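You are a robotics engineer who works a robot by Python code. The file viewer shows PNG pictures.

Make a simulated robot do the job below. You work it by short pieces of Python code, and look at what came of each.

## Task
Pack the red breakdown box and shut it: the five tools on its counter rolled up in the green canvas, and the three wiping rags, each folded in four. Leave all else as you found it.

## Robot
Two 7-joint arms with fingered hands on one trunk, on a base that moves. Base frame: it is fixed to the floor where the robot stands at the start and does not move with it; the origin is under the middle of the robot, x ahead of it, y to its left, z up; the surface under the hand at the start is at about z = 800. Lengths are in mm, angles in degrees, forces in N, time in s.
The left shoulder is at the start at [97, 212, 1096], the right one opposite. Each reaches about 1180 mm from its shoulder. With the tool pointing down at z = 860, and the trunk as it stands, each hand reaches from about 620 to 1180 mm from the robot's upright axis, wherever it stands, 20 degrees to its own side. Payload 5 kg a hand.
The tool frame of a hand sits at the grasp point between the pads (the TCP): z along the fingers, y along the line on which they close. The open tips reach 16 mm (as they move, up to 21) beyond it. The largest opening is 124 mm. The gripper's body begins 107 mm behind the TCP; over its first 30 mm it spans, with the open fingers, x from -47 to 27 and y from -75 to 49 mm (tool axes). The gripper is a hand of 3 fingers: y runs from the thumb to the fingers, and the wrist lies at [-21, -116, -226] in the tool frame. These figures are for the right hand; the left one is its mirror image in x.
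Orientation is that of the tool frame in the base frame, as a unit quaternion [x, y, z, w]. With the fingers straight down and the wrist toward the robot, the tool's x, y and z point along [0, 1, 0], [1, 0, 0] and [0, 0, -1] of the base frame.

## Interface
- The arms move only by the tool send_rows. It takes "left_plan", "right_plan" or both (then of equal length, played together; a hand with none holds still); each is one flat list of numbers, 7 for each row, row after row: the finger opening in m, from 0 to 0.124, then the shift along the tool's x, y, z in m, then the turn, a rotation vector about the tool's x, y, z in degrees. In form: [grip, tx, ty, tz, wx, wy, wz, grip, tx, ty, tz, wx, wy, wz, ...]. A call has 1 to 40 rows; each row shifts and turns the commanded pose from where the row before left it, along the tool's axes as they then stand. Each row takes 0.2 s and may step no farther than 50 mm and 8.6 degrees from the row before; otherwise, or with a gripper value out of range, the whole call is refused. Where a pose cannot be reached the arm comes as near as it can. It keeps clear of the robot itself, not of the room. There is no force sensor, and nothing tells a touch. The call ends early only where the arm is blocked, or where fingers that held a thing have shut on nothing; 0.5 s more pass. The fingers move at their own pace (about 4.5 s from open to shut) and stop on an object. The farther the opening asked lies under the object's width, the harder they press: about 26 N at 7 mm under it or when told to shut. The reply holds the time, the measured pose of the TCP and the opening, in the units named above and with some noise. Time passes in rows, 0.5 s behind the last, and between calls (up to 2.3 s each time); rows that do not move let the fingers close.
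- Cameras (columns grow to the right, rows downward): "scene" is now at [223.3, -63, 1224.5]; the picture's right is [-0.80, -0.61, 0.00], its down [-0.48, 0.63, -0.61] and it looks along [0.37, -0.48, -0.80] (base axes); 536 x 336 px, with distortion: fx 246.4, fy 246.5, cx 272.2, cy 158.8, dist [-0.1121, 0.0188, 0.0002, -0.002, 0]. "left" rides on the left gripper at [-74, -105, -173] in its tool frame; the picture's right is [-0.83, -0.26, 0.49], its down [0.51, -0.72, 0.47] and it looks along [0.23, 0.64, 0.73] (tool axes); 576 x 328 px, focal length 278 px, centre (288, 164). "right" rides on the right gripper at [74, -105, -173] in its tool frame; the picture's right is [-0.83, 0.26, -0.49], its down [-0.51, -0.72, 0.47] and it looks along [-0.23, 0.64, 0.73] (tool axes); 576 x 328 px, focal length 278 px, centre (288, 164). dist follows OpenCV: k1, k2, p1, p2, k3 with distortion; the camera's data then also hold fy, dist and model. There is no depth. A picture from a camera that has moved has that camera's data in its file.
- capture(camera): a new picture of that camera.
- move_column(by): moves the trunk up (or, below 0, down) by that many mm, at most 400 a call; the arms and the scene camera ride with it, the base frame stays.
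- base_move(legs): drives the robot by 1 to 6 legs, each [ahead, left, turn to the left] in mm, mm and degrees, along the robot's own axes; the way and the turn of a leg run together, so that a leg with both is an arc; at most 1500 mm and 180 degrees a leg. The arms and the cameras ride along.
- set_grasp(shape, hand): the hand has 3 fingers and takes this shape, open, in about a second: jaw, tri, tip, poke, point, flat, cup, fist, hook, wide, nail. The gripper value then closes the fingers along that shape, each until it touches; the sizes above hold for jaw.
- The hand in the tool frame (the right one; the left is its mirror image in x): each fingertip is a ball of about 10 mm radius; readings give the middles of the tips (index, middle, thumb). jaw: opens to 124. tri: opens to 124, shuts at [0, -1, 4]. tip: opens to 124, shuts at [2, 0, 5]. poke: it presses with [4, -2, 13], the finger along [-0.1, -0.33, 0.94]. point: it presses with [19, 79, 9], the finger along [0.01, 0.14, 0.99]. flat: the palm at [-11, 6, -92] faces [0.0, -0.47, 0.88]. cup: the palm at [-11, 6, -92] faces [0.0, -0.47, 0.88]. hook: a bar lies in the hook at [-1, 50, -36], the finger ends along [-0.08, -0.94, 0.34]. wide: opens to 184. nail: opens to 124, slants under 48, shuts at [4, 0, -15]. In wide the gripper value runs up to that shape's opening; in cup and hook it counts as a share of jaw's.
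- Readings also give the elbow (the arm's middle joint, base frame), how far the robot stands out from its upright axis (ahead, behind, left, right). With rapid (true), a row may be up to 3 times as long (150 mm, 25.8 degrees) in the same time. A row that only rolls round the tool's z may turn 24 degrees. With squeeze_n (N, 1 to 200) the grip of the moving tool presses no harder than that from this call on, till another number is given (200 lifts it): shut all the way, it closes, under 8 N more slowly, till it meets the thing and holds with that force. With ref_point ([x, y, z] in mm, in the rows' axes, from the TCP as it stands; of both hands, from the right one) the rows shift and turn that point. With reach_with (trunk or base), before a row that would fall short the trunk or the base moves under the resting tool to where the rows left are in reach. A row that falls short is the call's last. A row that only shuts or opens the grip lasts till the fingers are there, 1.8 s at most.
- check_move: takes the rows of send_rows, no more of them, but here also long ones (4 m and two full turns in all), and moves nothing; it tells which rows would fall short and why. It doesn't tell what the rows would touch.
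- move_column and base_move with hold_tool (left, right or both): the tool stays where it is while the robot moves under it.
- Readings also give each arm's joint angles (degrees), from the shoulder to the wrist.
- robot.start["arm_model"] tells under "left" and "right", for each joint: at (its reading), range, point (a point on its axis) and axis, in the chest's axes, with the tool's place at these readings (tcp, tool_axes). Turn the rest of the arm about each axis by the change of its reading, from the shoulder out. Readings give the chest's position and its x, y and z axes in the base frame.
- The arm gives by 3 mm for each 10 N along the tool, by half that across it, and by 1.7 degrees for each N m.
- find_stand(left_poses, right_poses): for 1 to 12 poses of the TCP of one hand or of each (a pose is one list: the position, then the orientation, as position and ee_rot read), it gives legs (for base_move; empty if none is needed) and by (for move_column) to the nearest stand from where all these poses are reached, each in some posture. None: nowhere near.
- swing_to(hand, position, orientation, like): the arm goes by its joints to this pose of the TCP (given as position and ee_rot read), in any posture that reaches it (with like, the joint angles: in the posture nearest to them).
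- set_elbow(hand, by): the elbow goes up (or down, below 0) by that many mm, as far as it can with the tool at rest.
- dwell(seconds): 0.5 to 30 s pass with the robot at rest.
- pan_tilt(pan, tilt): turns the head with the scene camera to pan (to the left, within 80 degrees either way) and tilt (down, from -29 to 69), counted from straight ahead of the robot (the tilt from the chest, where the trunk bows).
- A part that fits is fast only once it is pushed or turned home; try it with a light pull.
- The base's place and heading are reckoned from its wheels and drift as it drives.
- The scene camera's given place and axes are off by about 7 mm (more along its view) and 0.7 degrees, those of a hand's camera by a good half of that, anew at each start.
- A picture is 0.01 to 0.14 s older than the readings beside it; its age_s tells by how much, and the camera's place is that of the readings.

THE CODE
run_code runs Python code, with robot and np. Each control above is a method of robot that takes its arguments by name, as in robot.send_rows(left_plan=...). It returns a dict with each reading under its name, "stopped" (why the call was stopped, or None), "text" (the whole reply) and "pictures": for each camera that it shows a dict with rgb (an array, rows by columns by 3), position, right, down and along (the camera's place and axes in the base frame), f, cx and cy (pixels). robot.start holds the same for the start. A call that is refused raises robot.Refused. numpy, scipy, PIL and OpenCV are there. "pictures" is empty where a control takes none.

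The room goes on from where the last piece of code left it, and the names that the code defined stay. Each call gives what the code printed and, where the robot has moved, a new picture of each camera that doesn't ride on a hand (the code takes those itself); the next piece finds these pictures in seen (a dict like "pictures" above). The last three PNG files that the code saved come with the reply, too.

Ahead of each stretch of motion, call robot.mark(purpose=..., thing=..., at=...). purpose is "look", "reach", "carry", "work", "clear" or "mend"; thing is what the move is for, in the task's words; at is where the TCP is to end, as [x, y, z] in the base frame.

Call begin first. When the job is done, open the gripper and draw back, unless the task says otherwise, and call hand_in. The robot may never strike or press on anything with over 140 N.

Request:
begin()

```text
The code runs in /workdir/runs/start0.
t: 0.0
left_position: [655.0, -6.3, 1005.3]
left_ee_rot: [0.708, 0.706, 0.0, 0.0]
left_grip_width: 123.8
left_shape: jaw
left_fingertips: [[-8.8, 71.2, 3.7], [15.8, 72.3, 5.2], [-0.2, -71.9, 2.5]]
left_joint angles: [133.1, 34.1, -79.6, 123.1, 65.9, -97.2, 85.0]
left_elbow: [509.0, 451.0, 1155.8]
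right_position: [475.8, -685.2, 1026.1]
right_ee_rot: [0.708, 0.707, 0.004, -0.003]
right_grip_width: 123.8
right_shape: jaw
right_fingertips: [[9.2, 71.1, 4.6], [-16.1, 72.1, 5.2], [-0.3, -71.4, 2.1]]
right_joint angles: [62.6, 136.6, -48.8, 110.7, -34.4, 33.2, 150.6]
right_elbow: [-30.9, -560.2, 1399.8]
trunk travel left (down, up): [-285.0, 279.0]
robot x, y, heading: [1.5, 2.9, -0.1]
stands out: [750.0, 300.0, 530.0, 780.0]
chest position: [80.9, 0.2, 1107.5]
chest axes: [[0.8122, 0.0002, -0.5833], [-0.0002, 1.0, 0.0], [0.5833, 0.0001, 0.8122]]
head pan, tilt: [-52.7, 52.7]
at 0 s; pictures: scene
```

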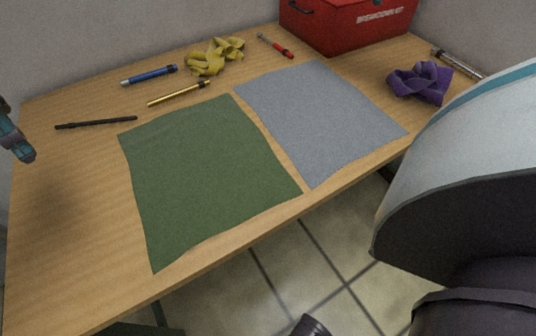

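```python
import numpy as np, cv2, json
from PIL import Image
print(robot.start.keys())
for k,v in robot.start.items():
    if k not in ('pictures','text'): print(k, v)
def save(p,name,s=2):
    im=Image.fromarray(np.asarray(p['rgb']).astype(np.uint8))
    im=im.resize((im.width*s,im.height*s),Image.LANCZOS); im.save(name)
P={}
for c in ['scene','left','right']:
    r=robot.capture(camera=c)
    p=r['pictures'][c]; P[c]=p
    print(c,{k:v for k,v in p.items() if k!='rgb'})
    save(p,f'{c}.png',3 if c=='scene' else 2)
```

```text
dict_keys(['stopped', 'text', 't', 'left_position', 'left_ee_rot', 'left_grip_width', 'left_shape', 'left_fingertips', 'left_joint angles', 'left_elbow', 'right_position', 'right_ee_rot', 'right_grip_width', 'right_shape', 'right_fingertips', 'right_joint angles', 'right_elbow', 'trunk travel left (down, up)', 'robot x, y, heading', 'stands out', 'chest position', 'chest axes', 'head pan, tilt', 'pictures', 'arm_model'])
stopped None
t 0.0
left_position [655.0, -6.3, 1005.3]
left_ee_rot [0.708, 0.706, 0.0, 0.0]
left_grip_width 123.8
left_shape jaw
left_fingertips [[-8.8, 71.2, 3.7], [15.8, 72.3, 5.2], [-0.2, -71.9, 2.5]]
left_joint angles [133.1, 34.1, -79.6, 123.1, 65.9, -97.2, 85.0]
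left_elbow [509.0, 451.0, 1155.8]
right_position [475.8, -685.2, 1026.1]
right_ee_rot [0.708, 0.707, 0.004, -0.003]
right_grip_width 123.8
right_shape jaw
right_fingertips [[9.2, 71.1, 4.6], [-16.1, 72.1, 5.2], [-0.3, -71.4, 2.1]]
right_joint angles [62.6, 136.6, -48.8, 110.7, -34.4, 33.2, 150.6]
right_elbow [-30.9, -560.2, 1399.8]
trunk travel left (down, up) [-285.0, 279.0]
robot x, y, heading [1.5, 2.9, -0.1]
stands out [750.0, 300.0, 530.0, 780.0]
chest position [80.9, 0.2, 1107.5]
chest axes [[0.8122, 0.0002, -0.5833], [-0.0002, 1.0, 0.0], [0.5833, 0.0001, 0.8122]]
head pan, tilt [-52.7, 52.7]
arm_model {'left': {'at': [133.08, 34.09, -79.61, 123.1, 65.86, -97.17, 85.02], 'range': [[-66.0, 170.0], [-23.0, 147.0], [-147.0, 147.0], [2.0, 144.0], [-164.0, 164.0], [-115.0, 115.0], [-172.0, 172.0]], 'point': [[20.0, 127.9, 0.0], [20.0, 211.7, 0.0], [106.8, 292.2, 81.2], [319.4, 450.6, 288.9], [329.5, 311.8, 332.4], [300.6, 15.0, 367.5], [353.1, 14.9, 351.1]], 'axis': [[0.0, -1.0, 0.0], [-0.6831, 0.0, 0.7304], [-0.6048, -0.5605, -0.5657], [0.7457, -0.1494, -0.6493], [0.0962, 0.9885, -0.1169], [-0.2966, -0.0837, -0.9513], [-0.9547, 0.0019, 0.2975]], 'slides': [False, False, False, False, False, False, False], 'tcp': [526.1, -6.7, 251.9], 'tool_axes': [[0.0028, 1.0, 0.0025], [0.8121, -0.0037, 0.5835], [0.5835, 0.0004, -0.8121]]}, 'right': {'at': [62.65, 136.57, -48.81, 110.71, -34.42, 33.24, 150.56], 'range': [[-66.0, 170.0], [-23.0, 147.0], [-147.0, 147.0], [2.0, 144.0], [-164.0, 164.0], [-115.0, 115.0], [-172.0, 172.0]], 'point': [[20.0, -128.0, 0.0], [20.0, -211.7, 0.0], [-72.6, -310.4, 47.9], [-261.2, -560.3, 172.1], [-140.2, -628.2, 216.9], [142.3, -708.7, 279.0], [194.9, -708.3, 262.8]], 'axis': [[0.0, -1.0, 0.0], [-0.4594, 0.0, -0.8882], [-0.645, -0.6875, 0.3336], [-0.0565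, 0.4782, 0.8764], [0.941, -0.268, 0.2069], [0.1421, 0.8673, 0.4771], [0.9554, 0.0058, -0.2951]], 'slides': [False, False, False, False, False, False, False], 'tcp': [368.2, -685.5, 164.2], 'tool_axes': [[-0.0034, 1.0, 0.0086], [0.8107, -0.0022, 0.5854], [0.5854, 0.009, -0.8107]]}}
scene {'position': array([ 223.3,  -63. , 1224.5]), 'right': array([-0.7957, -0.6057,  0.    ]), 'down': array([-0.482 ,  0.6331, -0.6056]), 'along': array([ 0.3669, -0.4819, -0.7957]), 'f': 246.4, 'cx': 272.2, 'cy': 158.8, 'fy': 246.5, 'dist': array([-0.1121,  0.0188,  0.0002, -0.002 ,  0.    ]), 'model': 'radial', 'age_s': 0.089}
left {'position': array([ 550. ,  -80.3, 1178.8]), 'right': array([-0.2635, -0.8289, -0.4934]), 'down': array([-0.7194,  0.5096, -0.4719]), 'along': array([ 0.6427,  0.2307, -0.7306]), 'f': 277.8, 'cx': 288.0, 'cy': 164.0, 'age_s': 0.11}
right {'position': array([ 371.3, -614.1, 1199.3]), 'right': array([ 0.2589, -0.8351,  0.4852]), 'down': array([-0.7204, -0.5017, -0.4789]), 'along': array([ 0.6435, -0.2255, -0.7315]), 'f': 277.8, 'cx': 288.0, 'cy': 164.0, 'age_s': 0.096}
at 0 s; pictures: scene.png, left.png, right.png
```

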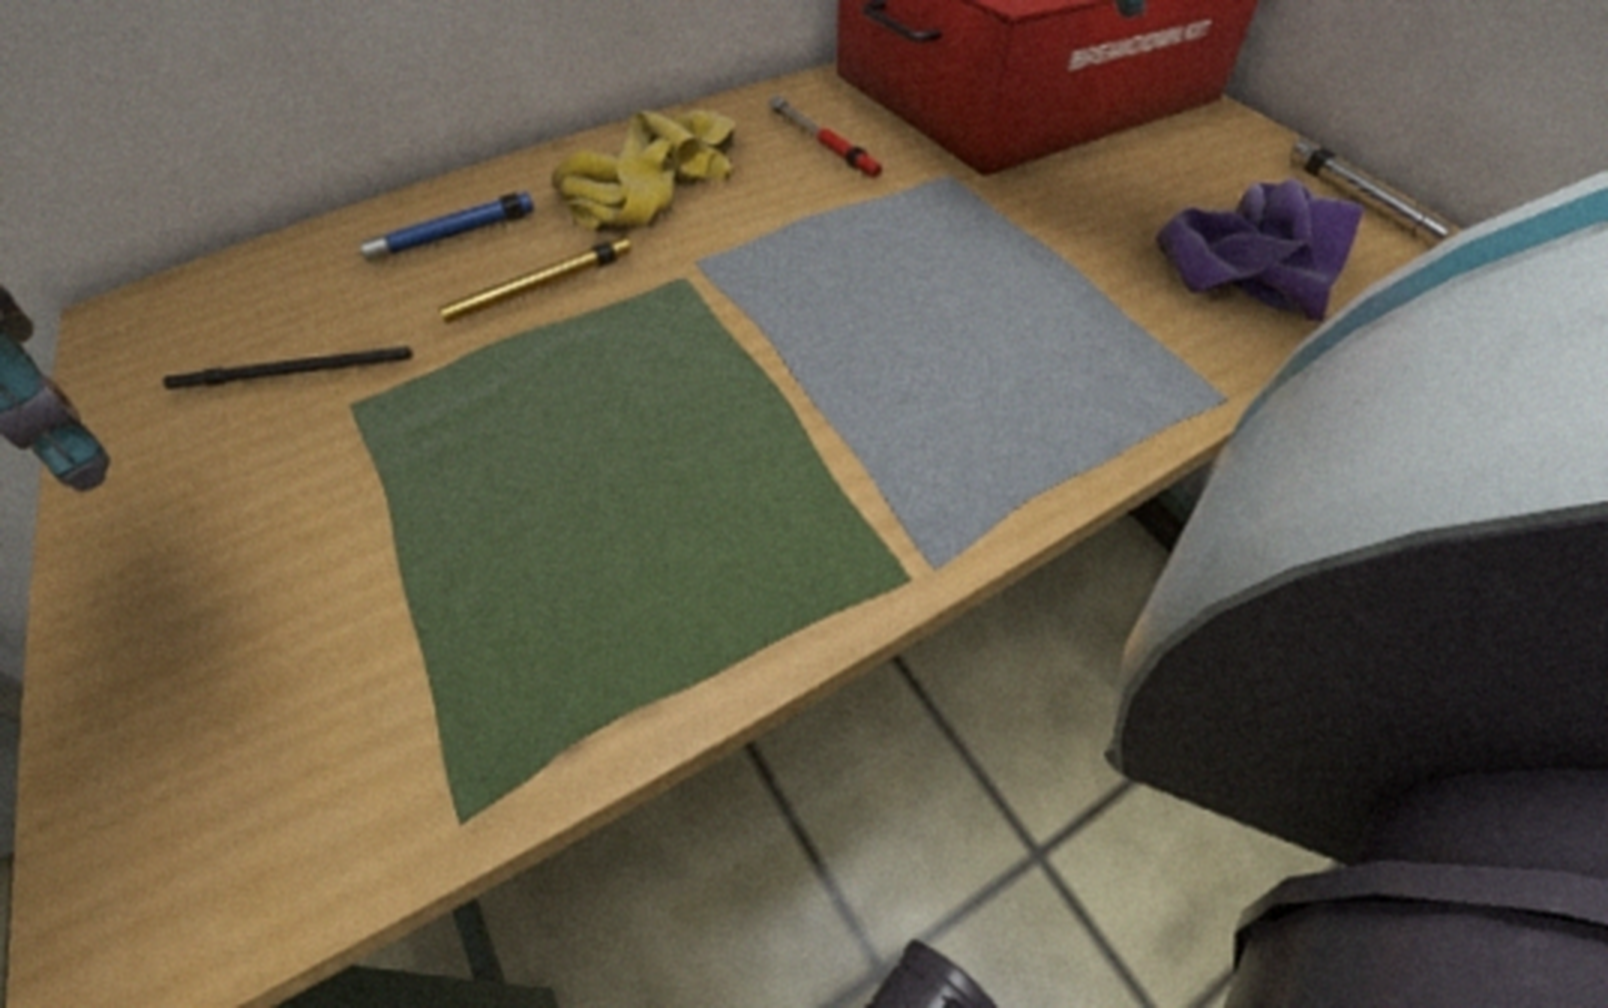

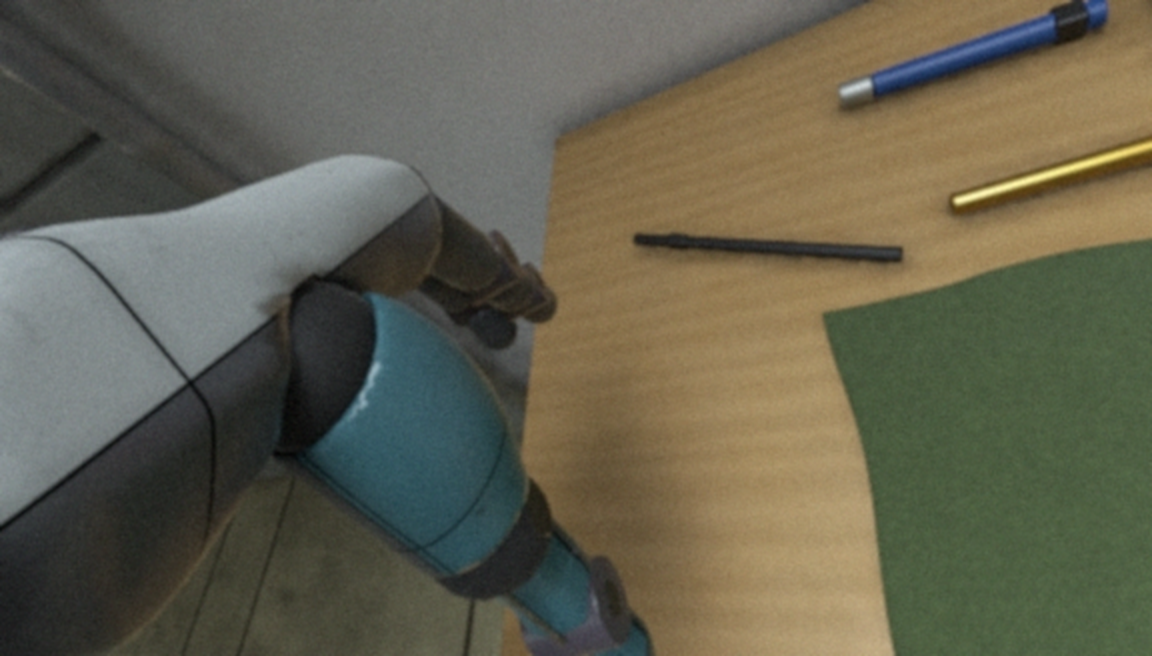

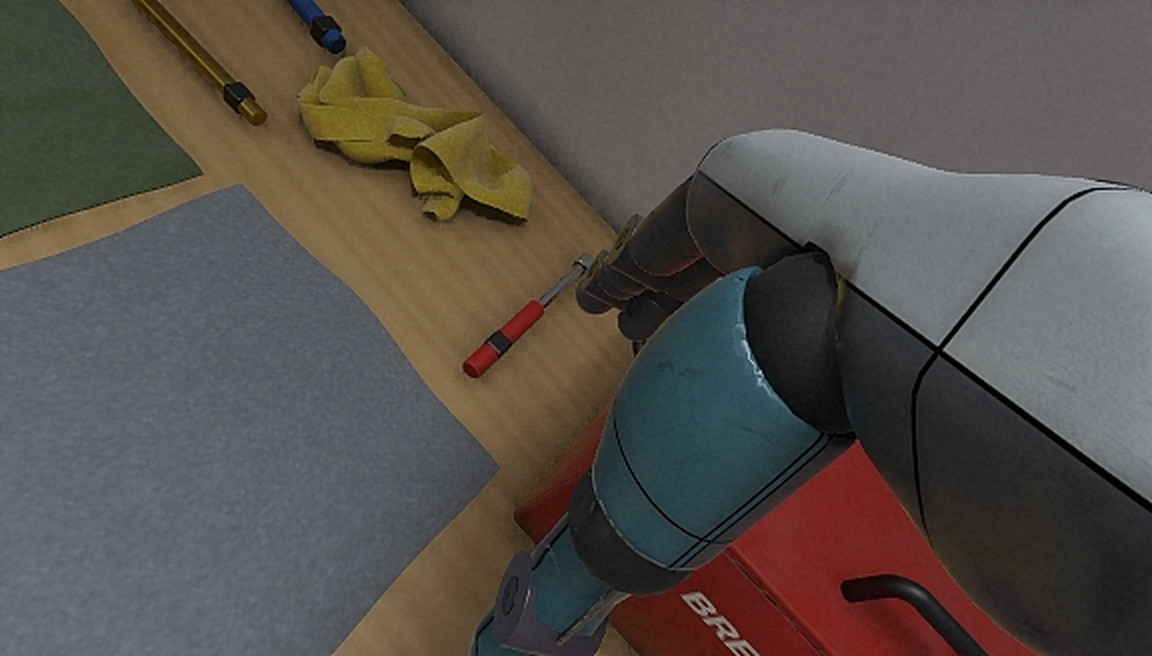

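```python
from scipy.spatial.transform import Rotation as Rot
def Kd(p):
    K=np.array([[p['f'],0,p['cx']],[0,p.get('fy',p['f']),p['cy']],[0,0,1.]])
    d=np.array(p.get('dist',np.zeros(5)),float)
    return K,d
def camR(p): return np.array([p['right'],p['down'],p['along']],float)
def ray(p,u,v):
    K,d=Kd(p)
    x=cv2.undistortPointsIter(np.array([[[u,v]]],float),K,d,None,None,(3,100,1e-9))[0,0]
    r=camR(p).T@np.array([x[0],x[1],1.]); return r/np.linalg.norm(r)
def hit(p,u,v,z=800):
    r=ray(p,u,v); o=np.array(p['position'],float); return o+r*(z-o[2])/r[2]
def proj(p,X):
    X=np.atleast_2d(np.array(X,float)); K,d=Kd(p)
    c=(X-np.array(p['position']))@camR(p).T
    x=c[:,0]/c[:,2]; y=c[:,1]/c[:,2]; r2=x*x+y*y
    k=1+d[0]*r2+d[1]*r2**2+d[4]*r2**3
    xd=x*k+2*d[2]*x*y+d[3]*(r2+2*x*x); yd=y*k+d[2]*(r2+2*y*y)+2*d[3]*x*y
    uv=np.stack([K[0,0]*xd+K[0,2],K[1,1]*yd+K[1,2]],1)
    uv[(c[:,2]<=1)|(r2>3.5)]=-1e4
    return uv
def tri(obs):
    A=np.zeros((3,3));b=np.zeros(3);rs=[]
    for p,u,v in obs:
        r=ray(p,u,v);o=np.array(p['position'],float);M=np.eye(3)-np.outer(r,r);A+=M;b+=M@o;rs.append((M,o))
    X=np.linalg.solve(A,b); return X,[round(float(np.linalg.norm(M@(X-o))),1) for M,o in rs]
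def ortho(p,xr=(100,1000),yr=(-1200,100),z=800,s=1.0,grid=100,name=None,gain=1.0):
    # image up = +x, image left = +y
    xs=np.arange(xr[1],xr[0],-1/s); ys=np.arange(yr[1],yr[0],-1/s)
    XX,YY=np.meshgrid(xs,ys,indexing='ij')
    uv=proj(p,np.stack([XX.ravel(),YY.ravel(),np.full(XX.size,z)],1)).astype(np.float32)
    im=cv2.remap(np.asarray(p['rgb']).astype(np.uint8),uv[:,0].reshape(XX.shape),uv[:,1].reshape(XX.shape),cv2.INTER_CUBIC)
    im=np.clip(im.astype(float)*gain,0,255).astype(np.uint8)
    if grid:
        ov=im.copy()
        for x in range(int(np.ceil(xr[0]/grid))*grid,int(xr[1])+1,grid):
            r=int((xr[1]-x)*s); cv2.line(ov,(0,r),(im.shape[1],r),(255,255,255),1)
        for y in range(int(np.ceil(yr[0]/grid))*grid,int(yr[1])+1,grid):
            c=int((yr[1]-y)*s); cv2.line(ov,(c,0),(c,im.shape[0]),(255,255,255),1)
        im=cv2.addWeighted(im,0.75,ov,0.25,0)
        for x in range(int(np.ceil(xr[0]/grid))*grid,int(xr[1])+1,grid):
            r=int((xr[1]-x)*s); cv2.putText(im,str(x),(2,r-2),0,0.45,(0,255,255),1)
        for y in range(int(np.ceil(yr[0]/grid))*grid,int(yr[1])+1,grid):
            c=int((yr[1]-y)*s); cv2.putText(im,str(y),(c+2,12),0,0.45,(0,255,255),1)
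    if name: Image.fromarray(im).save(name)
    return im
ortho(P['scene'],xr=(-200,1000),name='o1.png')
# triangulate some common points
S,L,R_=P['scene'],P['left'],P['right']
print('canvas far-left',tri([(S,352/3,405/3),(L,824/2,314/2)]))
print('table corner',tri([(S,62/3,311/3),(L,556/2,138/2)]))
print('canvas far-right',tri([(S,685/3,278/3),(R_,203/2,174/2)]))
print('blue far-left',tri([(S,696/3,263/3),(R_,241/2,184/2)]))
print('blue far-right',tri([(S,950/3,177/3),(R_,499/2,466/2)]))
print('box corner',tri([(S,985/3,173/3),(R_,514/2,517/2)]))
```

```text
canvas far-left (array([ 772.9359839 , -146.42328221,  793.55837187]), [3.7, 3.7])
table corner (array([1194.69567576,  -21.80739779,  781.43665841]), [3.7, 3.7])
canvas far-right (array([ 645.2478707 , -418.518707  ,  814.22227012]), [4.0, 4.0])
blue far-left (array([ 654.19976897, -441.40277062,  813.70154643]), [4.8, 4.8])
blue far-right (array([ 546.86327581, -713.59127861,  811.96528799]), [5.0, 5.0])
box corner (array([ 517.03366027, -736.98626561,  815.98505642]), [3.5, 3.5])
at 0 s; pictures: o1.png
```

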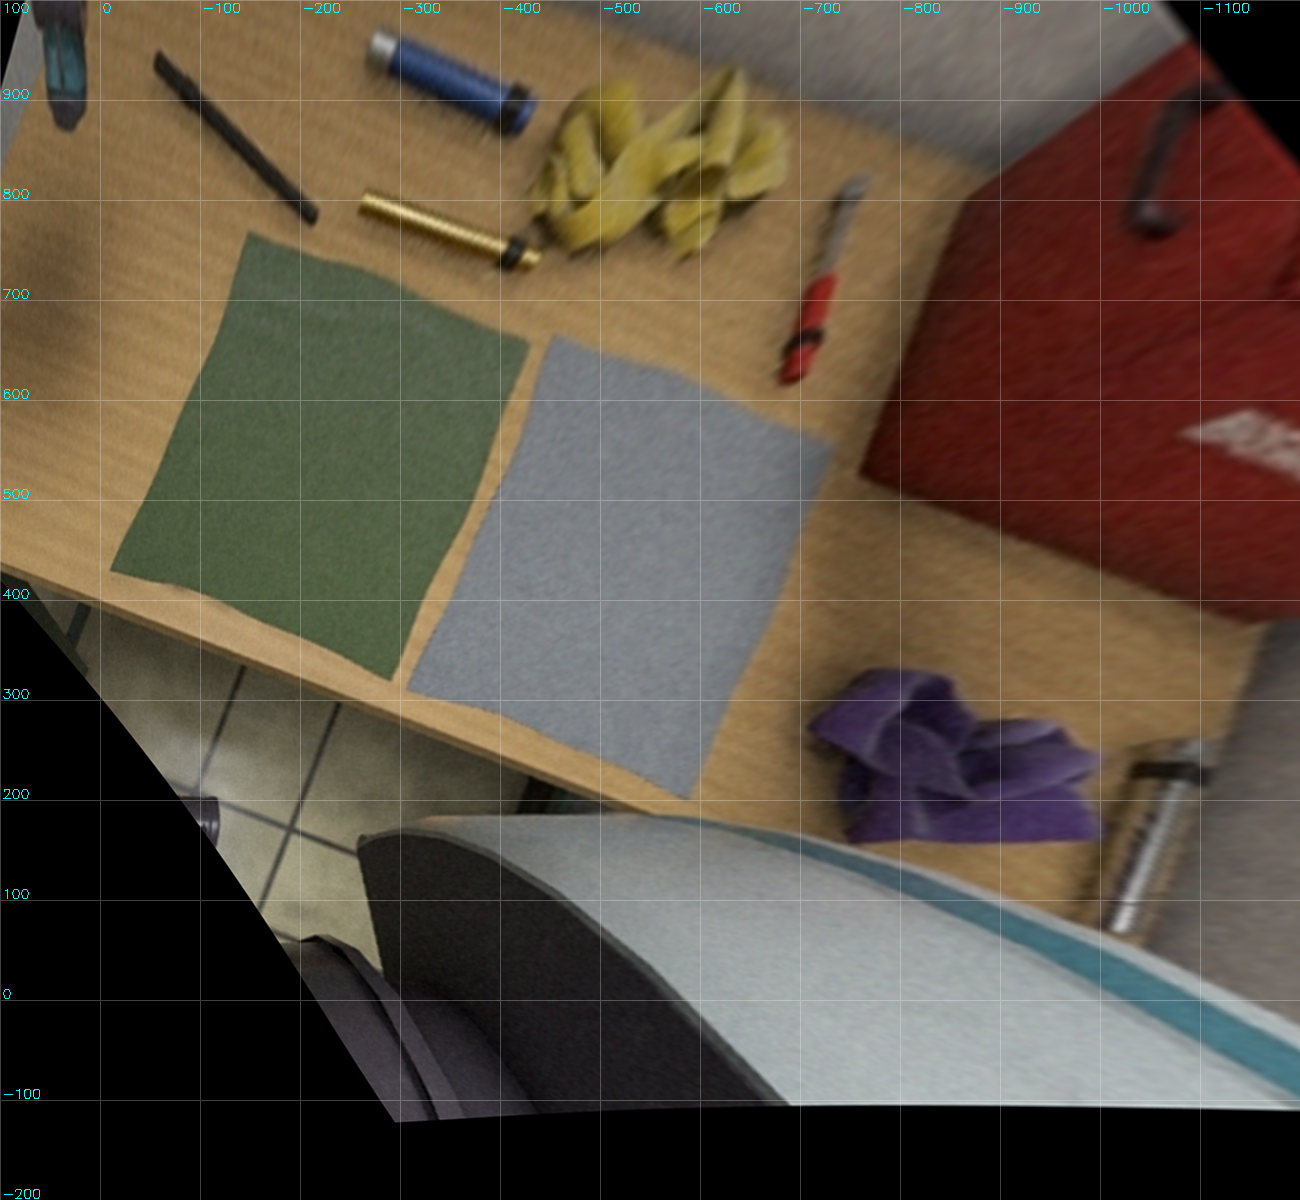

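```python
robot.mark(purpose="look",thing="red breakdown box",at=[476,-685,1026])
r=robot.pan_tilt(pan=-62,tilt=30)
print(r['text'])
p=r['pictures']['scene'] if r['pictures'] else robot.capture(camera='scene')['pictures']['scene']
P['s2']=p
save(p,'scene.png',3)
```

```text
t: 1.3
left_position: [655.0, -6.3, 1005.3]
left_ee_rot: [0.708, 0.706, 0.0, 0.0]
left_grip_width: 123.8
left_shape: jaw
left_fingertips: [[-8.8, 71.2, 3.7], [15.8, 72.3, 5.2], [-0.2, -71.9, 2.5]]
left_joint angles: [133.1, 34.1, -79.6, 123.1, 65.9, -97.2, 85.0]
left_elbow: [509.0, 451.0, 1155.8]
right_position: [475.8, -685.3, 1026.1]
right_ee_rot: [0.708, 0.707, 0.004, -0.003]
right_grip_width: 123.8
right_shape: jaw
right_fingertips: [[9.2, 71.1, 4.6], [-16.1, 72.1, 5.2], [-0.3, -71.4, 2.1]]
right_joint angles: [62.6, 136.6, -48.8, 110.7, -34.4, 33.2, 150.6]
right_elbow: [-30.9, -560.2, 1399.8]
trunk travel left (down, up): [-285.0, 279.0]
robot x, y, heading: [1.5, 2.9, -0.1]
stands out: [750.0, 300.0, 530.0, 780.0]
chest position: [80.8, 0.2, 1107.5]
chest axes: [[0.8122, 0.0002, -0.5833], [-0.0002, 1.0, 0.0], [0.5833, 0.0001, 0.8122]]
head pan, tilt: [-62.1, 30.1]
at 1 s; pictures: scene, scene.png
```

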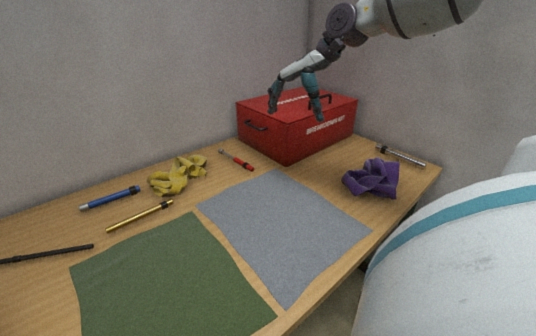

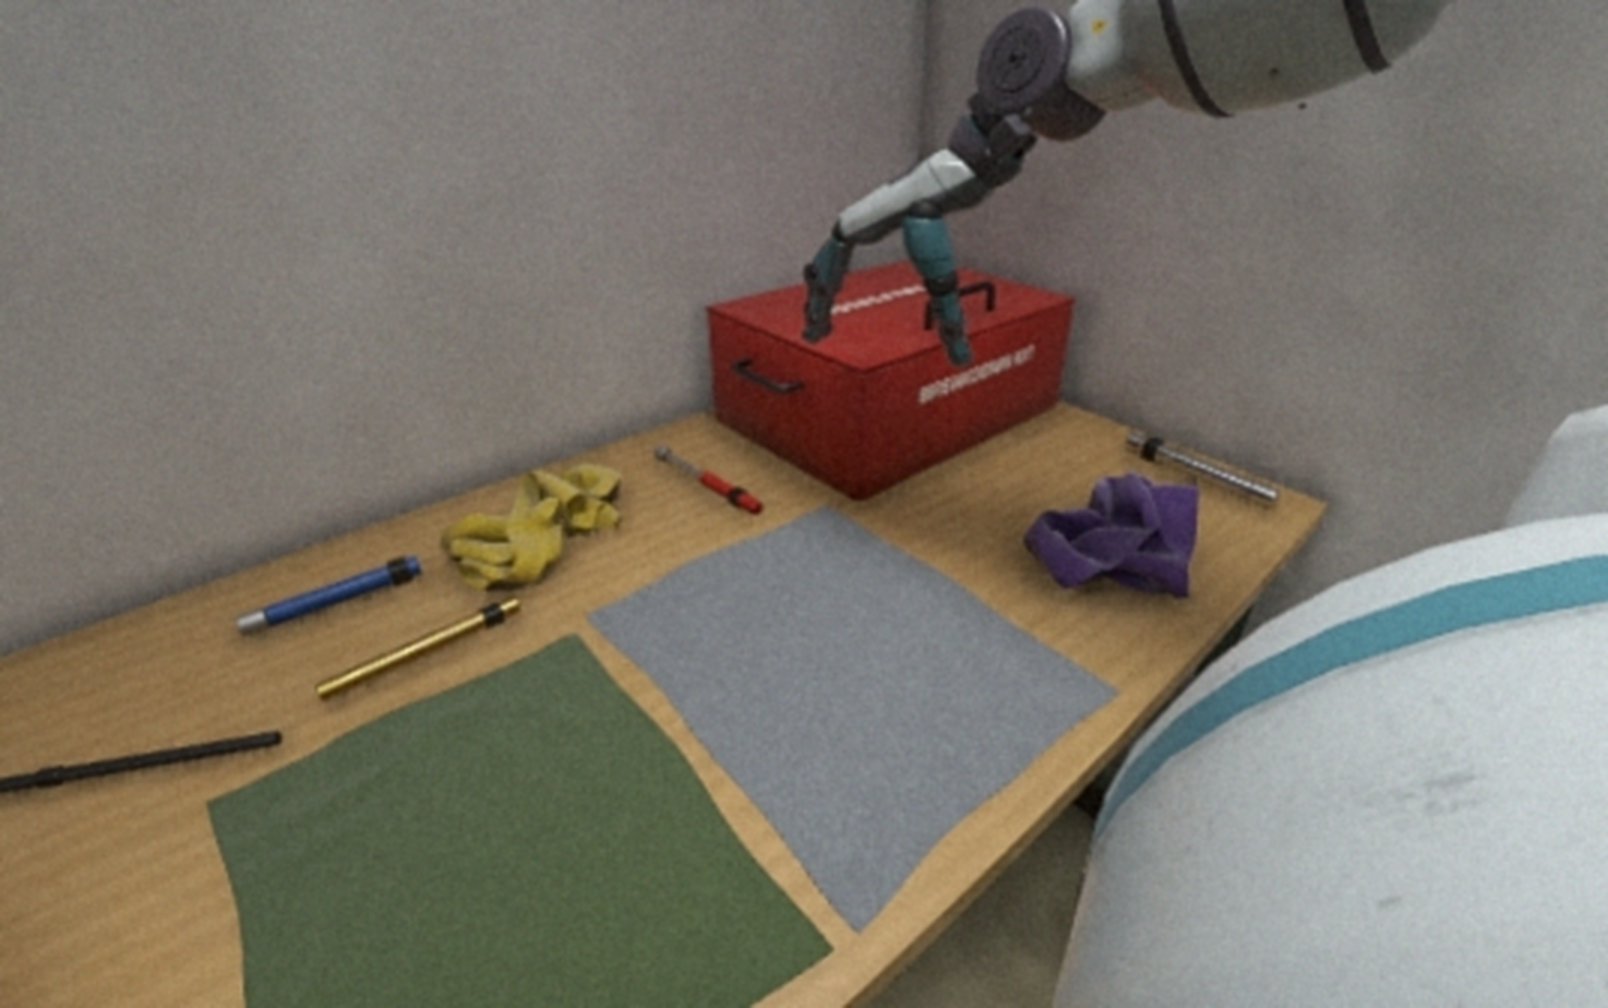

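```python
S2=P['s2']
print(S2['position'],S2['along'])
for z in (800,810):
    print('z',z)
    for n,(p,u,v) in {'front1':(S,260,997),'front2':(S,700,722),'front3':(S,1228,433),'FR':(S2,1328,505),'BL':(S,62,311),'back2':(S,835,66),'back3':(S2,710,411),'left1':(S,10,900),'boxFL':(S2,858,499),'boxFR':(S2,1061,400),'boxBL':(S2,716,418)}.items():
        print(n,hit(p,u/3,v/3,z).round(0))
```

```text
[ 220.9  -86.  1259.9] [ 0.4054 -0.7645 -0.5012]
z 800
front1 [442. 114. 800.]
front2 [ 364. -136.  800.]
front3 [ 187. -551.  800.]
FR [    3. -1021.   800.]
BL [1151.  -27.  800.]
back2 [ 815. -881.  800.]
back3 [ 821. -883.  800.]
left1 [597. 189. 800.]
boxFL [ 525. -763.  800.]
boxFR [  370. -1171.   800.]
boxBL [ 800. -868.  800.]
z 810
front1 [437. 110. 810.]
front2 [ 361. -134.  810.]
front3 [ 188. -539.  810.]
FR [    8. -1001.   810.]
BL [1129.  -28.  810.]
back2 [ 801. -862.  810.]
back3 [ 808. -866.  810.]
left1 [588. 183. 810.]
boxFL [ 518. -749.  810.]
boxFR [  367. -1147.   810.]
boxBL [ 787. -851.  810.]
at 1 s; pictures: none, as the robot has not moved
```

```python
AM=robot.start['arm_model']
def fk_chest(h,q):
    m=AM[h]; Rm=np.eye(3); t=np.zeros(3); pts=[];axs=[]
    for i in range(7):
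        a=np.array(m['axis'][i]);a=a/np.linalg.norm(a); p=np.array(m['point'][i])
        pts.append(Rm@p+t); axs.append(Rm@a)
        Ri=Rot.from_rotvec(a*np.radians(q[i]-m['at'][i])).as_matrix()
        t=Rm@(p-Ri@p)+t; Rm=Rm@Ri
    T=np.array(m['tool_axes']).T
    u,_,vt=np.linalg.svd(T);T=u@vt
    return Rm@np.array(m['tcp'])+t, Rm@T, np.array(pts), np.array(axs)
def chest_of(r): return np.array(r['chest position']),np.array(r['chest axes']).T
def fk(h,q,ch):
    p,Rm,pts,axs=fk_chest(h,q); c,C=ch
    return C@p+c, C@Rm, pts@C.T+c, axs@C.T
def ik(h,p,Rm,ch,q0,it=60,margin=3):
    q=np.array(q0,float); rg=np.array(AM[h]['range']); lo=rg[:,0]+margin; hi=rg[:,1]-margin
    for k in range(it):
        pp,RR,pts,axs=fk(h,q,ch)
        e=np.r_[(p-pp)/300,Rot.from_matrix(Rm@RR.T).as_rotvec()]
        if np.linalg.norm(e)<1e-3: break
        J=np.vstack([np.cross(axs,pp-pts).T/300,axs.T])
        act=np.ones(7)
        for _ in range(3):
            Ja=J*act
            dq=Ja.T@np.linalg.solve(Ja@Ja.T+0.003*np.eye(6),e)
            bad=((q<=lo+1e-6)&(dq<0))|((q>=hi-1e-6)&(dq>0))
            if not bad.any(): break
            act[bad]=0
        dq=np.degrees(dq); m=np.abs(dq).max()
        if m>15: dq*=15/m
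        q=np.clip(q+dq,lo,hi)
    pp,RR,pts,axs=fk(h,q,ch)
    return q,np.linalg.norm(p-pp),np.degrees(np.linalg.norm(Rot.from_matrix(Rm@RR.T).as_rotvec())),pts
ST=r
ch=chest_of(r)
for h in ('left','right'):
    p,Rm,pts,axs=fk(h,r[h+'_joint angles'],ch); print(h,p.round(1),pts.round(0).tolist())
TH=np.radians(-21.3)
def Rz(d): return Rot.from_euler('z',d,degrees=True).as_matrix()
RT=Rz(-21.3); OT=np.zeros(3)
def T2B(u,v=None,z=None):
    X=np.array(u,float) if v is None else np.array([u,v,z],float)
    return X@RT.T+OT
def B2T(X): return (np.array(X,float)-OT)@RT
DOWN=np.array([[0,1,0],[1,0,0],[0,0,-1.]]).T
def ori(yaw=0,pitch=0,roll=0):
    # table frame; yaw: direction of tool y (thumb->fingers); pitch>0: fingers point forward (along yaw); roll about that direction
    return Rz(yaw)@Rot.from_euler('x',roll,degrees=True).as_matrix()@Rot.from_euler('y',-pitch,degrees=True).as_matrix()@DOWN
def pose7(pT,RTl): return list(map(float,T2B(pT)))+list(map(float,Rot.from_matrix(RT@RTl).as_quat()))
def toT(p):
    q=dict(p); q['position']=B2T(p['position'])
    for k in ('right','down','along'): q[k]=np.array(p[k])@RT
    return q
a=ortho(toT(S),xr=(300,1150),yr=(-1050,450),name='o1.png')
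a=ortho(toT(S2),xr=(300,1150),yr=(-1050,450),name='o2.png')
print(robot.find_stand(left_poses=[pose7([410,140,815],ori(0)),pose7([760,140,815],ori(0)),pose7([860,190,815],ori(0))],right_poses=[pose7([410,-150,815],ori(0)),pose7([760,-150,815],ori(0)),pose7([985,0,815],ori(0))]))
```

```text
left [ 654.9   -6.2 1005.4] [[97.0, 128.0, 1096.0], [97.0, 212.0, 1096.0], [215.0, 292.0, 1111.0], [509.0, 451.0, 1156.0], [542.0, 312.0, 1185.0], [539.0, 15.0, 1231.0], [572.0, 15.0, 1187.0]]
right [ 475.8 -685.4 1026.2] [[97.0, -128.0, 1096.0], [97.0, -211.0, 1096.0], [50.0, -310.0, 1189.0], [-31.0, -560.0, 1400.0], [94.0, -628.0, 1366.0], [359.0, -708.0, 1251.0], [393.0, -708.0, 1207.0]]
{'stopped': None, 'text': 'legs: [[225.0, 225.0, 0.0]]\nby: 200.0', 'legs': [[225.0, 225.0, 0.0]], 'by': 200.0, 'pictures': {}}
at 1 s; pictures: scene, o1.png, o2.png
```

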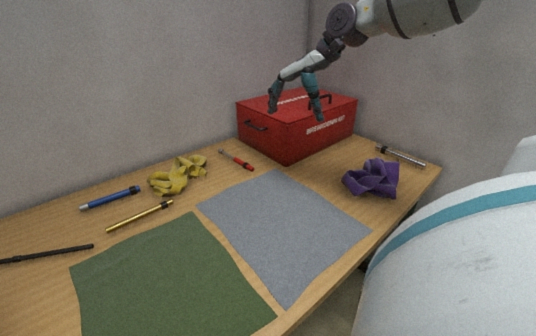

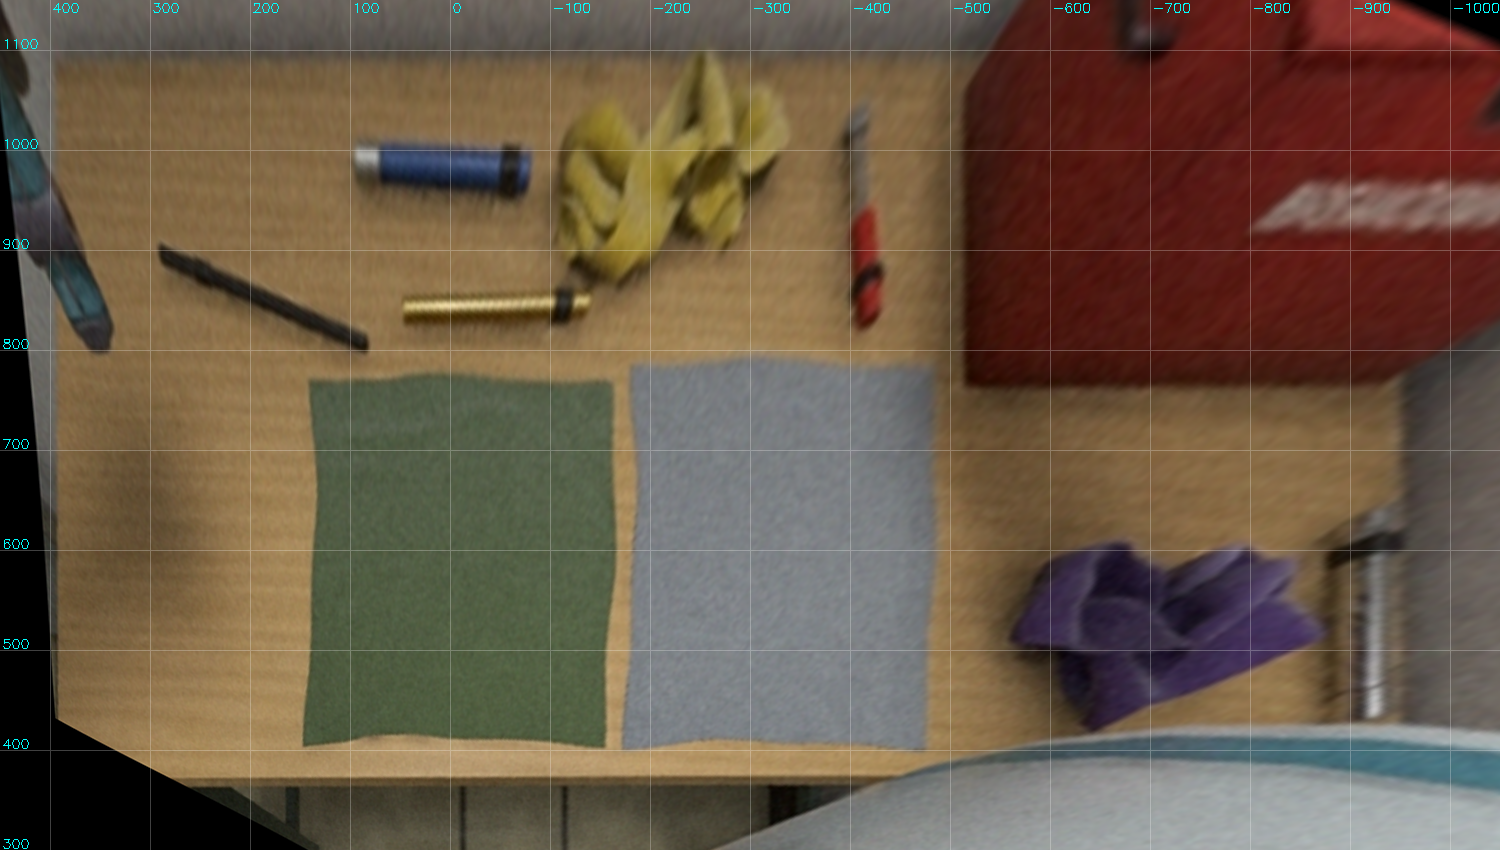

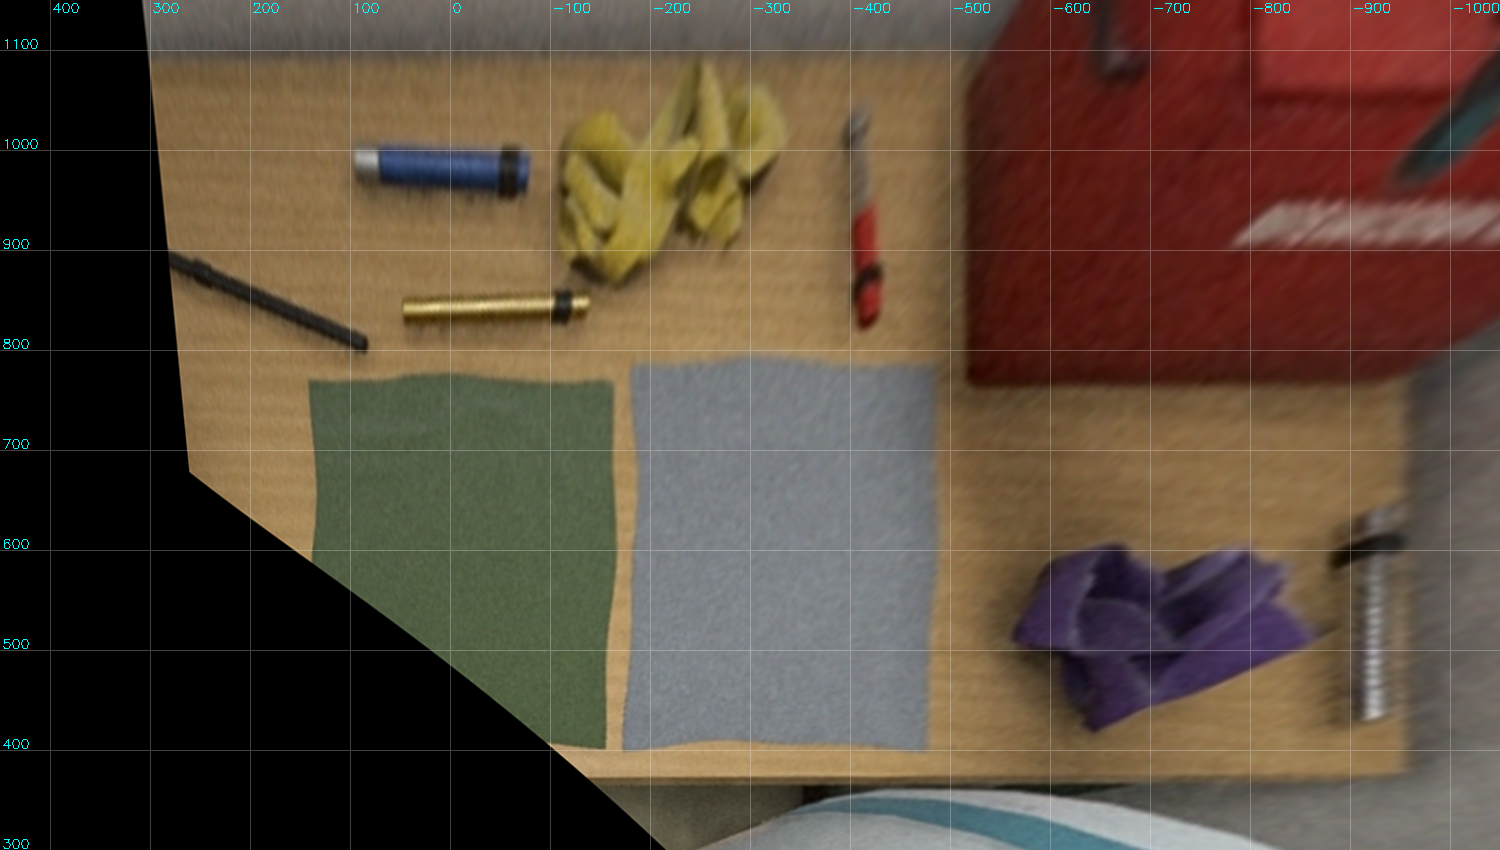

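```python
rng=np.random.default_rng(0)
def ik_multi(h,p,Rm,ch,seeds,n=0):
    best=None
    rg=np.array(AM[h]['range'])
    ss=list(seeds)+[rg[:,0]+(rg[:,1]-rg[:,0])*rng.random(7) for _ in range(n)]
    for s in ss:
        q,ep,er,pts=ik(h,p,Rm,ch,s)
        if ep<1.5 and er<0.6: return q,pts
    return None
q0={'left':r['left_joint angles'],'right':r['right_joint angles']}
print('wall corner ray', [ (U, (lambda o,d:(o+d*(U-o[0])/d[0]).round(0))(toT(S2)['position'],ray(toT(S2),925/3,100/3))) for U in (1085,1100,1120)])
for yaw in (0,45,90):
    print('right hand yaw',yaw)
    for x in range(1200,299,-100):
        line=''
        for y in range(400,-901,-100):
            res=ik_multi('right',np.array([x,y,815.]),ori(yaw),ch,[q0['right'],[90,60,-70,110,60,-60,90],[100,40,-80,100,60,-90,85]])
            line+=' #' if res else ' .'
        print('%5d'%x,line)
```

```text
wall corner ray [(1085, array([1085., -956., 1209.])), (1100, array([1100., -973., 1208.])), (1120, array([1120., -996., 1206.]))]
right hand yaw 0
 1200  . . . . . . . . . . . . . .
 1100  . . . . # # # # # . . . . .
 1000  . . # # # # # # # # # . . .
  900  . # # # # # # # # # # # # .
  800  # # # # # # # # # # # # # #
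  700  # # # # # # # # # # # # # #
  600  # # # # # # # # # # # # # #
  500  # # # # . . . . . # # # # #
  400  . # # . . . . . . . # # # #
  300  . . # . . . . . . . # # # #
right hand yaw 45
 1200  . . . . . . . . . . . . . .
 1100  . . . . . . . . . . . . . .
 1000  . . # # # # # # # # . . . .
  900  # # # # # # # # # # # . . .
  800  # # # # # # # # # # # # . .
  700  # # # # # # # # # # # # # .
  600  # # # # # # # # # # # # # #
  500  # # # # . . . # # # # # # #
  400  # # # . . . . . # # # # # #
  300  # # . . . . . . . # # # # #
right hand yaw 90
 1200  . . . . . . . . . . . . . .
 1100  . . . . . . . . . . . . . .
 1000  . . . . . . . . . . . . . .
  900  . # # # # # # # # # . . . .
  800  # # # # # # # # # # # . . .
  700  # # # # # # # # # # # # . .
  600  # # # # # # # # # # # # # .
  500  # # # # # # # # # # # # # #
  400  # # # # . . . # # # # # # #
  300  # # # . . . . . # # # # # #
at 1 s; pictures: none, as the robot has not moved
```

```python
robot.mark(purpose="reach",thing="red breakdown box",at=[476,-685,1026])
r=robot.move_column(by=170,hold_tool='both')
print(r['text'])
p=robot.capture(camera='scene')['pictures']['scene']; P['s3']=p; print(p['position'],p['along'])
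save(p,'scene.png',3)
```

```text
t: 4.5
left_position: [655.1, -6.7, 1004.2]
left_ee_rot: [0.708, 0.706, -0.001, 0.0]
left_grip_width: 123.8
left_shape: jaw
left_fingertips: [[-8.8, 71.2, 3.7], [15.8, 72.3, 5.2], [-0.2, -71.9, 2.5]]
left_joint angles: [114.3, 34.6, -93.3, 121.5, 50.5, -85.7, 89.2]
left_elbow: [480.8, 454.0, 1254.0]
right_position: [475.6, -685.5, 1025.7]
right_ee_rot: [0.708, 0.706, 0.003, -0.003]
right_grip_width: 123.8
right_shape: jaw
right_fingertips: [[9.2, 71.1, 4.6], [-16.1, 72.1, 5.2], [-0.3, -71.4, 2.1]]
right_joint angles: [43.2, 125.1, -53.2, 111.7, -44.1, 16.8, 153.9]
right_elbow: [10.0, -619.7, 1508.0]
trunk travel left (down, up): [-455.0, 109.0]
robot x, y, heading: [1.5, 2.9, -0.1]
stands out: [750.0, 260.0, 530.0, 800.0]
chest position: [48.7, 0.0, 1270.5]
chest axes: [[0.9048, 0.0002, -0.4259], [-0.0002, 1.0, 0.0], [0.4259, 0.0001, 0.9048]]
head pan, tilt: [-62.1, 30.1]
[ 172.5  -86.  1438.8] [ 0.4054 -0.7646 -0.5011]
at 5 s; pictures: scene, scene.png
```

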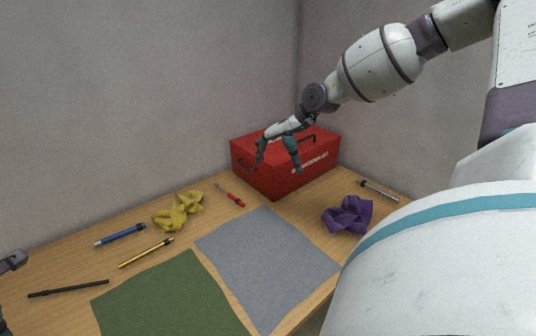

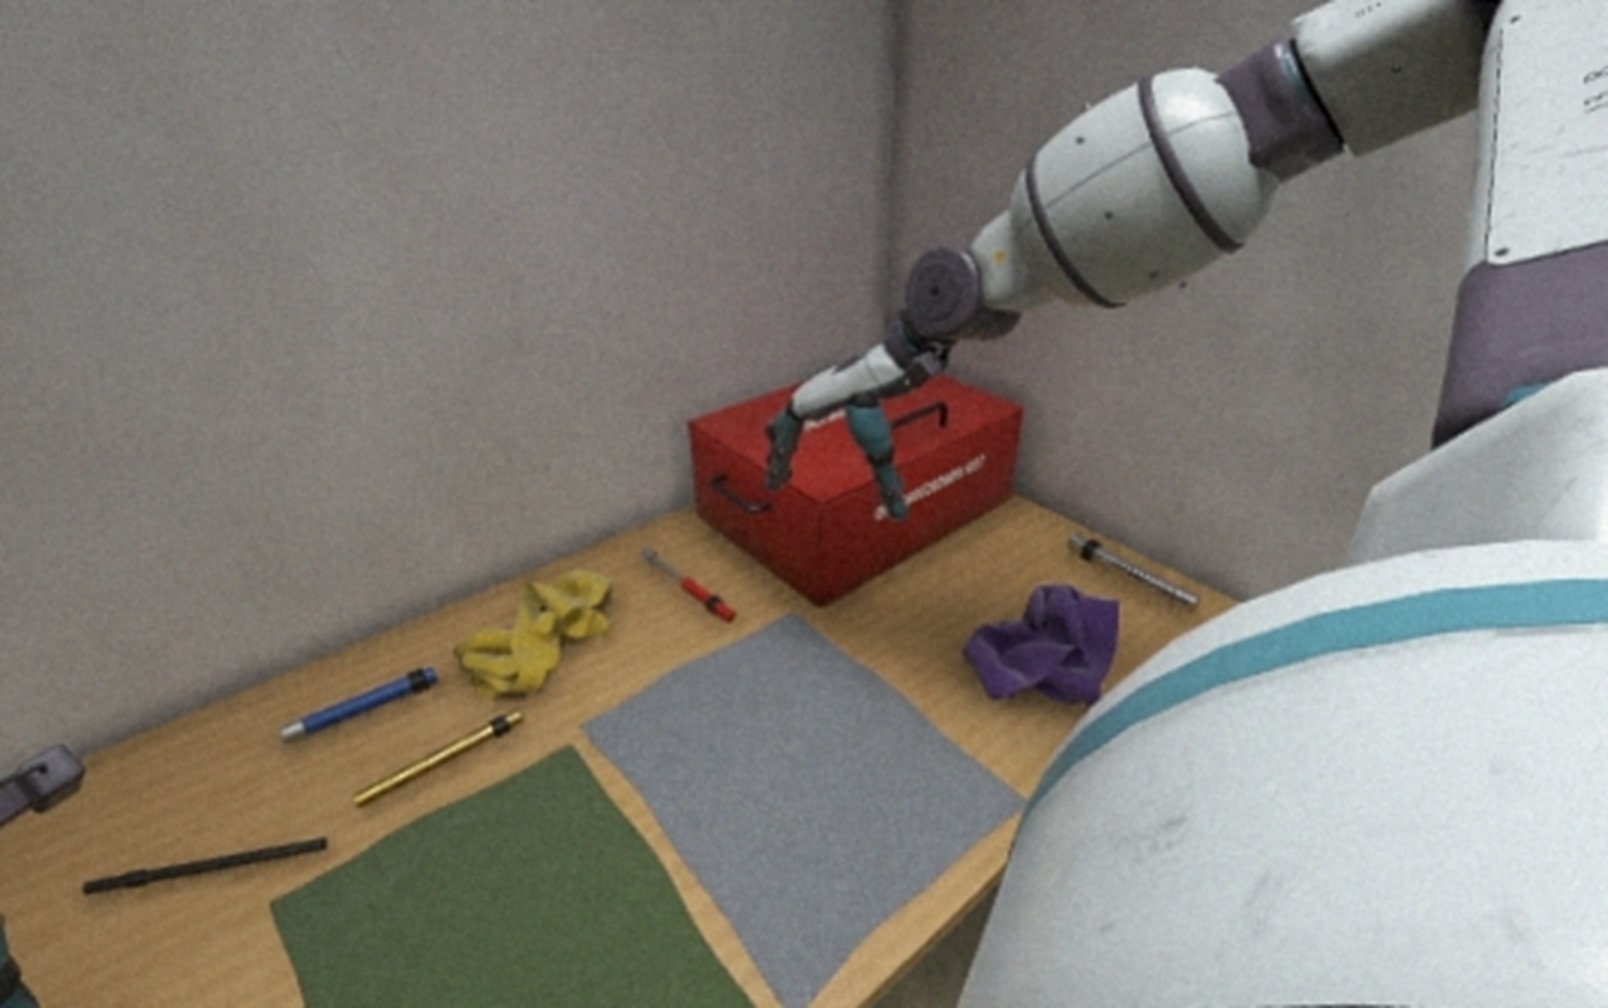

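```python
S3=P['s3']; a2,a3,aR,aL,a1=toT(S2),toT(S3),toT(R_),toT(L),toT(S)
def t23(n,u2,v2,u3,v3,extra=[]):
    X,e=tri([(a2,u2/3,v2/3),(a3,u3/3,v3/3)]+extra); print(n,X.round(0),e)
t23('boxFLbot',858,499,821,606); t23('boxFLtop',862,368,820,502); t23('boxFRtop',1075,298,1024,408); t23('boxBLtop',706,305,688,422)
t23('boxFRbot',1061,400,1013,494); t23('boxBLbot',716,418,697,515)
t23('handle R base',990,309,943,425); t23('handle R top',990,286,943,405)
t23('blueFL',588,615,581,727); t23('canvFL',207,802,270,904); t23('blueFR',826,505,792,614)
t23('silver a',1128,440,1069,540); t23('silver b',1277,495,1196,601)
for (p_,u,v) in ((a3,892,50),(a3,885,280),(a2,925,100)):
    o=p_['position'];d=ray(p_,u/3,v/3); print('corner',[ (o+d*(U-o[0])/d[0]).round(0) for U in (1090,1110)])
def crop(p,box,s=6,name='c.png',gain=1.0):
    u0,v0,u1,v1=box
    im=np.clip(np.asarray(p['rgb']).astype(float)[v0:v1,u0:u1]*gain,0,255).astype(np.uint8)
    im=cv2.resize(im,None,fx=s,fy=s,interpolation=cv2.INTER_CUBIC)
    if name: Image.fromarray(im).save(name)
    return im
crop(S2,(225,70,375,175),8,'c1.png',1.5)
ch=chest_of(r)
for yaw in (0,45,90):
    print('right hand yaw',yaw)
    for x in range(1100,299,-100):
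        line=''
        for y in range(400,-901,-100):
            res=ik_multi('right',np.array([x,y,815.]),ori(yaw),ch,[q0['right'],[90,60,-70,110,60,-60,90],[100,40,-80,100,60,-90,85]])
            line+=' #' if res else ' .'
        print('%5d'%x,line)
```

```text
boxFLbot [ 757. -512.  807.] [0.3, 0.3]
boxFLtop [ 753. -507.  973.] [0.3, 0.3]
boxFRtop [ 754. -920.  971.] [0.2, 0.2]
boxBLtop [1037. -501.  976.] [0.6, 0.6]
boxFRbot [ 756. -929.  813.] [0.8, 0.8]
boxBLbot [1048. -509.  808.] [1.0, 1.0]
handle R base [ 793. -775.  974.] [0.5, 0.5]
handle R top [ 799. -778. 1002.] [0.3, 0.3]
blueFL [ 768. -178.  812.] [0.6, 0.6]
canvFL [754. 137. 812.] [0.4, 0.4]
blueFR [ 764. -468.  814.] [0.4, 0.4]
silver a [ 619. -881.  816.] [0.5, 0.5]
silver b [ 420. -879.  822.] [0.4, 0.4]
corner [array([1090., -948., 1459.]), array([1110., -968., 1460.])]
corner [array([1090., -951., 1092.]), array([1110., -972., 1084.])]
corner [array([1090., -962., 1208.]), array([1110., -985., 1207.])]
right hand yaw 0
 1100  . . . . . . . . . . . . . .
 1000  . . . # # # # # # # . . . .
  900  . # # # # # # # # # # # . .
  800  . # # # # # # # # # # # # .
  700  # # # # # # # # # # # # # #
  600  # # # # # # # # # # # # # #
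  500  # # # # # # # # # # # # # #
  400  # # # # . . . . # # # # # #
  300  . # # # . . . . . # # # # #
right hand yaw 45
 1100  . . . . . . . . . . . . . .
 1000  . . . # # # # # . . . . . .
  900  . # # # # # # # # # . . . .
  800  # # # # # # # # # # # # . .
  700  # # # # # # # # # # # # # .
  600  # # # # # # # # # # # # # .
  500  # # # # # # # # # # # # # #
  400  # # # # . . . # # # # # # #
  300  # # # . . . . . # # # # # #
right hand yaw 90
 1100  . . . . . . . . . . . . . .
 1000  . . . . . . . . . . . . . .
  900  . . . # # # # # . . . . . .
  800  . # # # # # # # # # . . . .
  700  # # # # # # # # # # # # . .
  600  # # # # # # # # # # # # # .
  500  # # # # # # # # # # # # # .
  400  # # # # # # # # # # # # # #
  300  # # # # . . . # # # # # # #
at 5 s; pictures: c1.png
```

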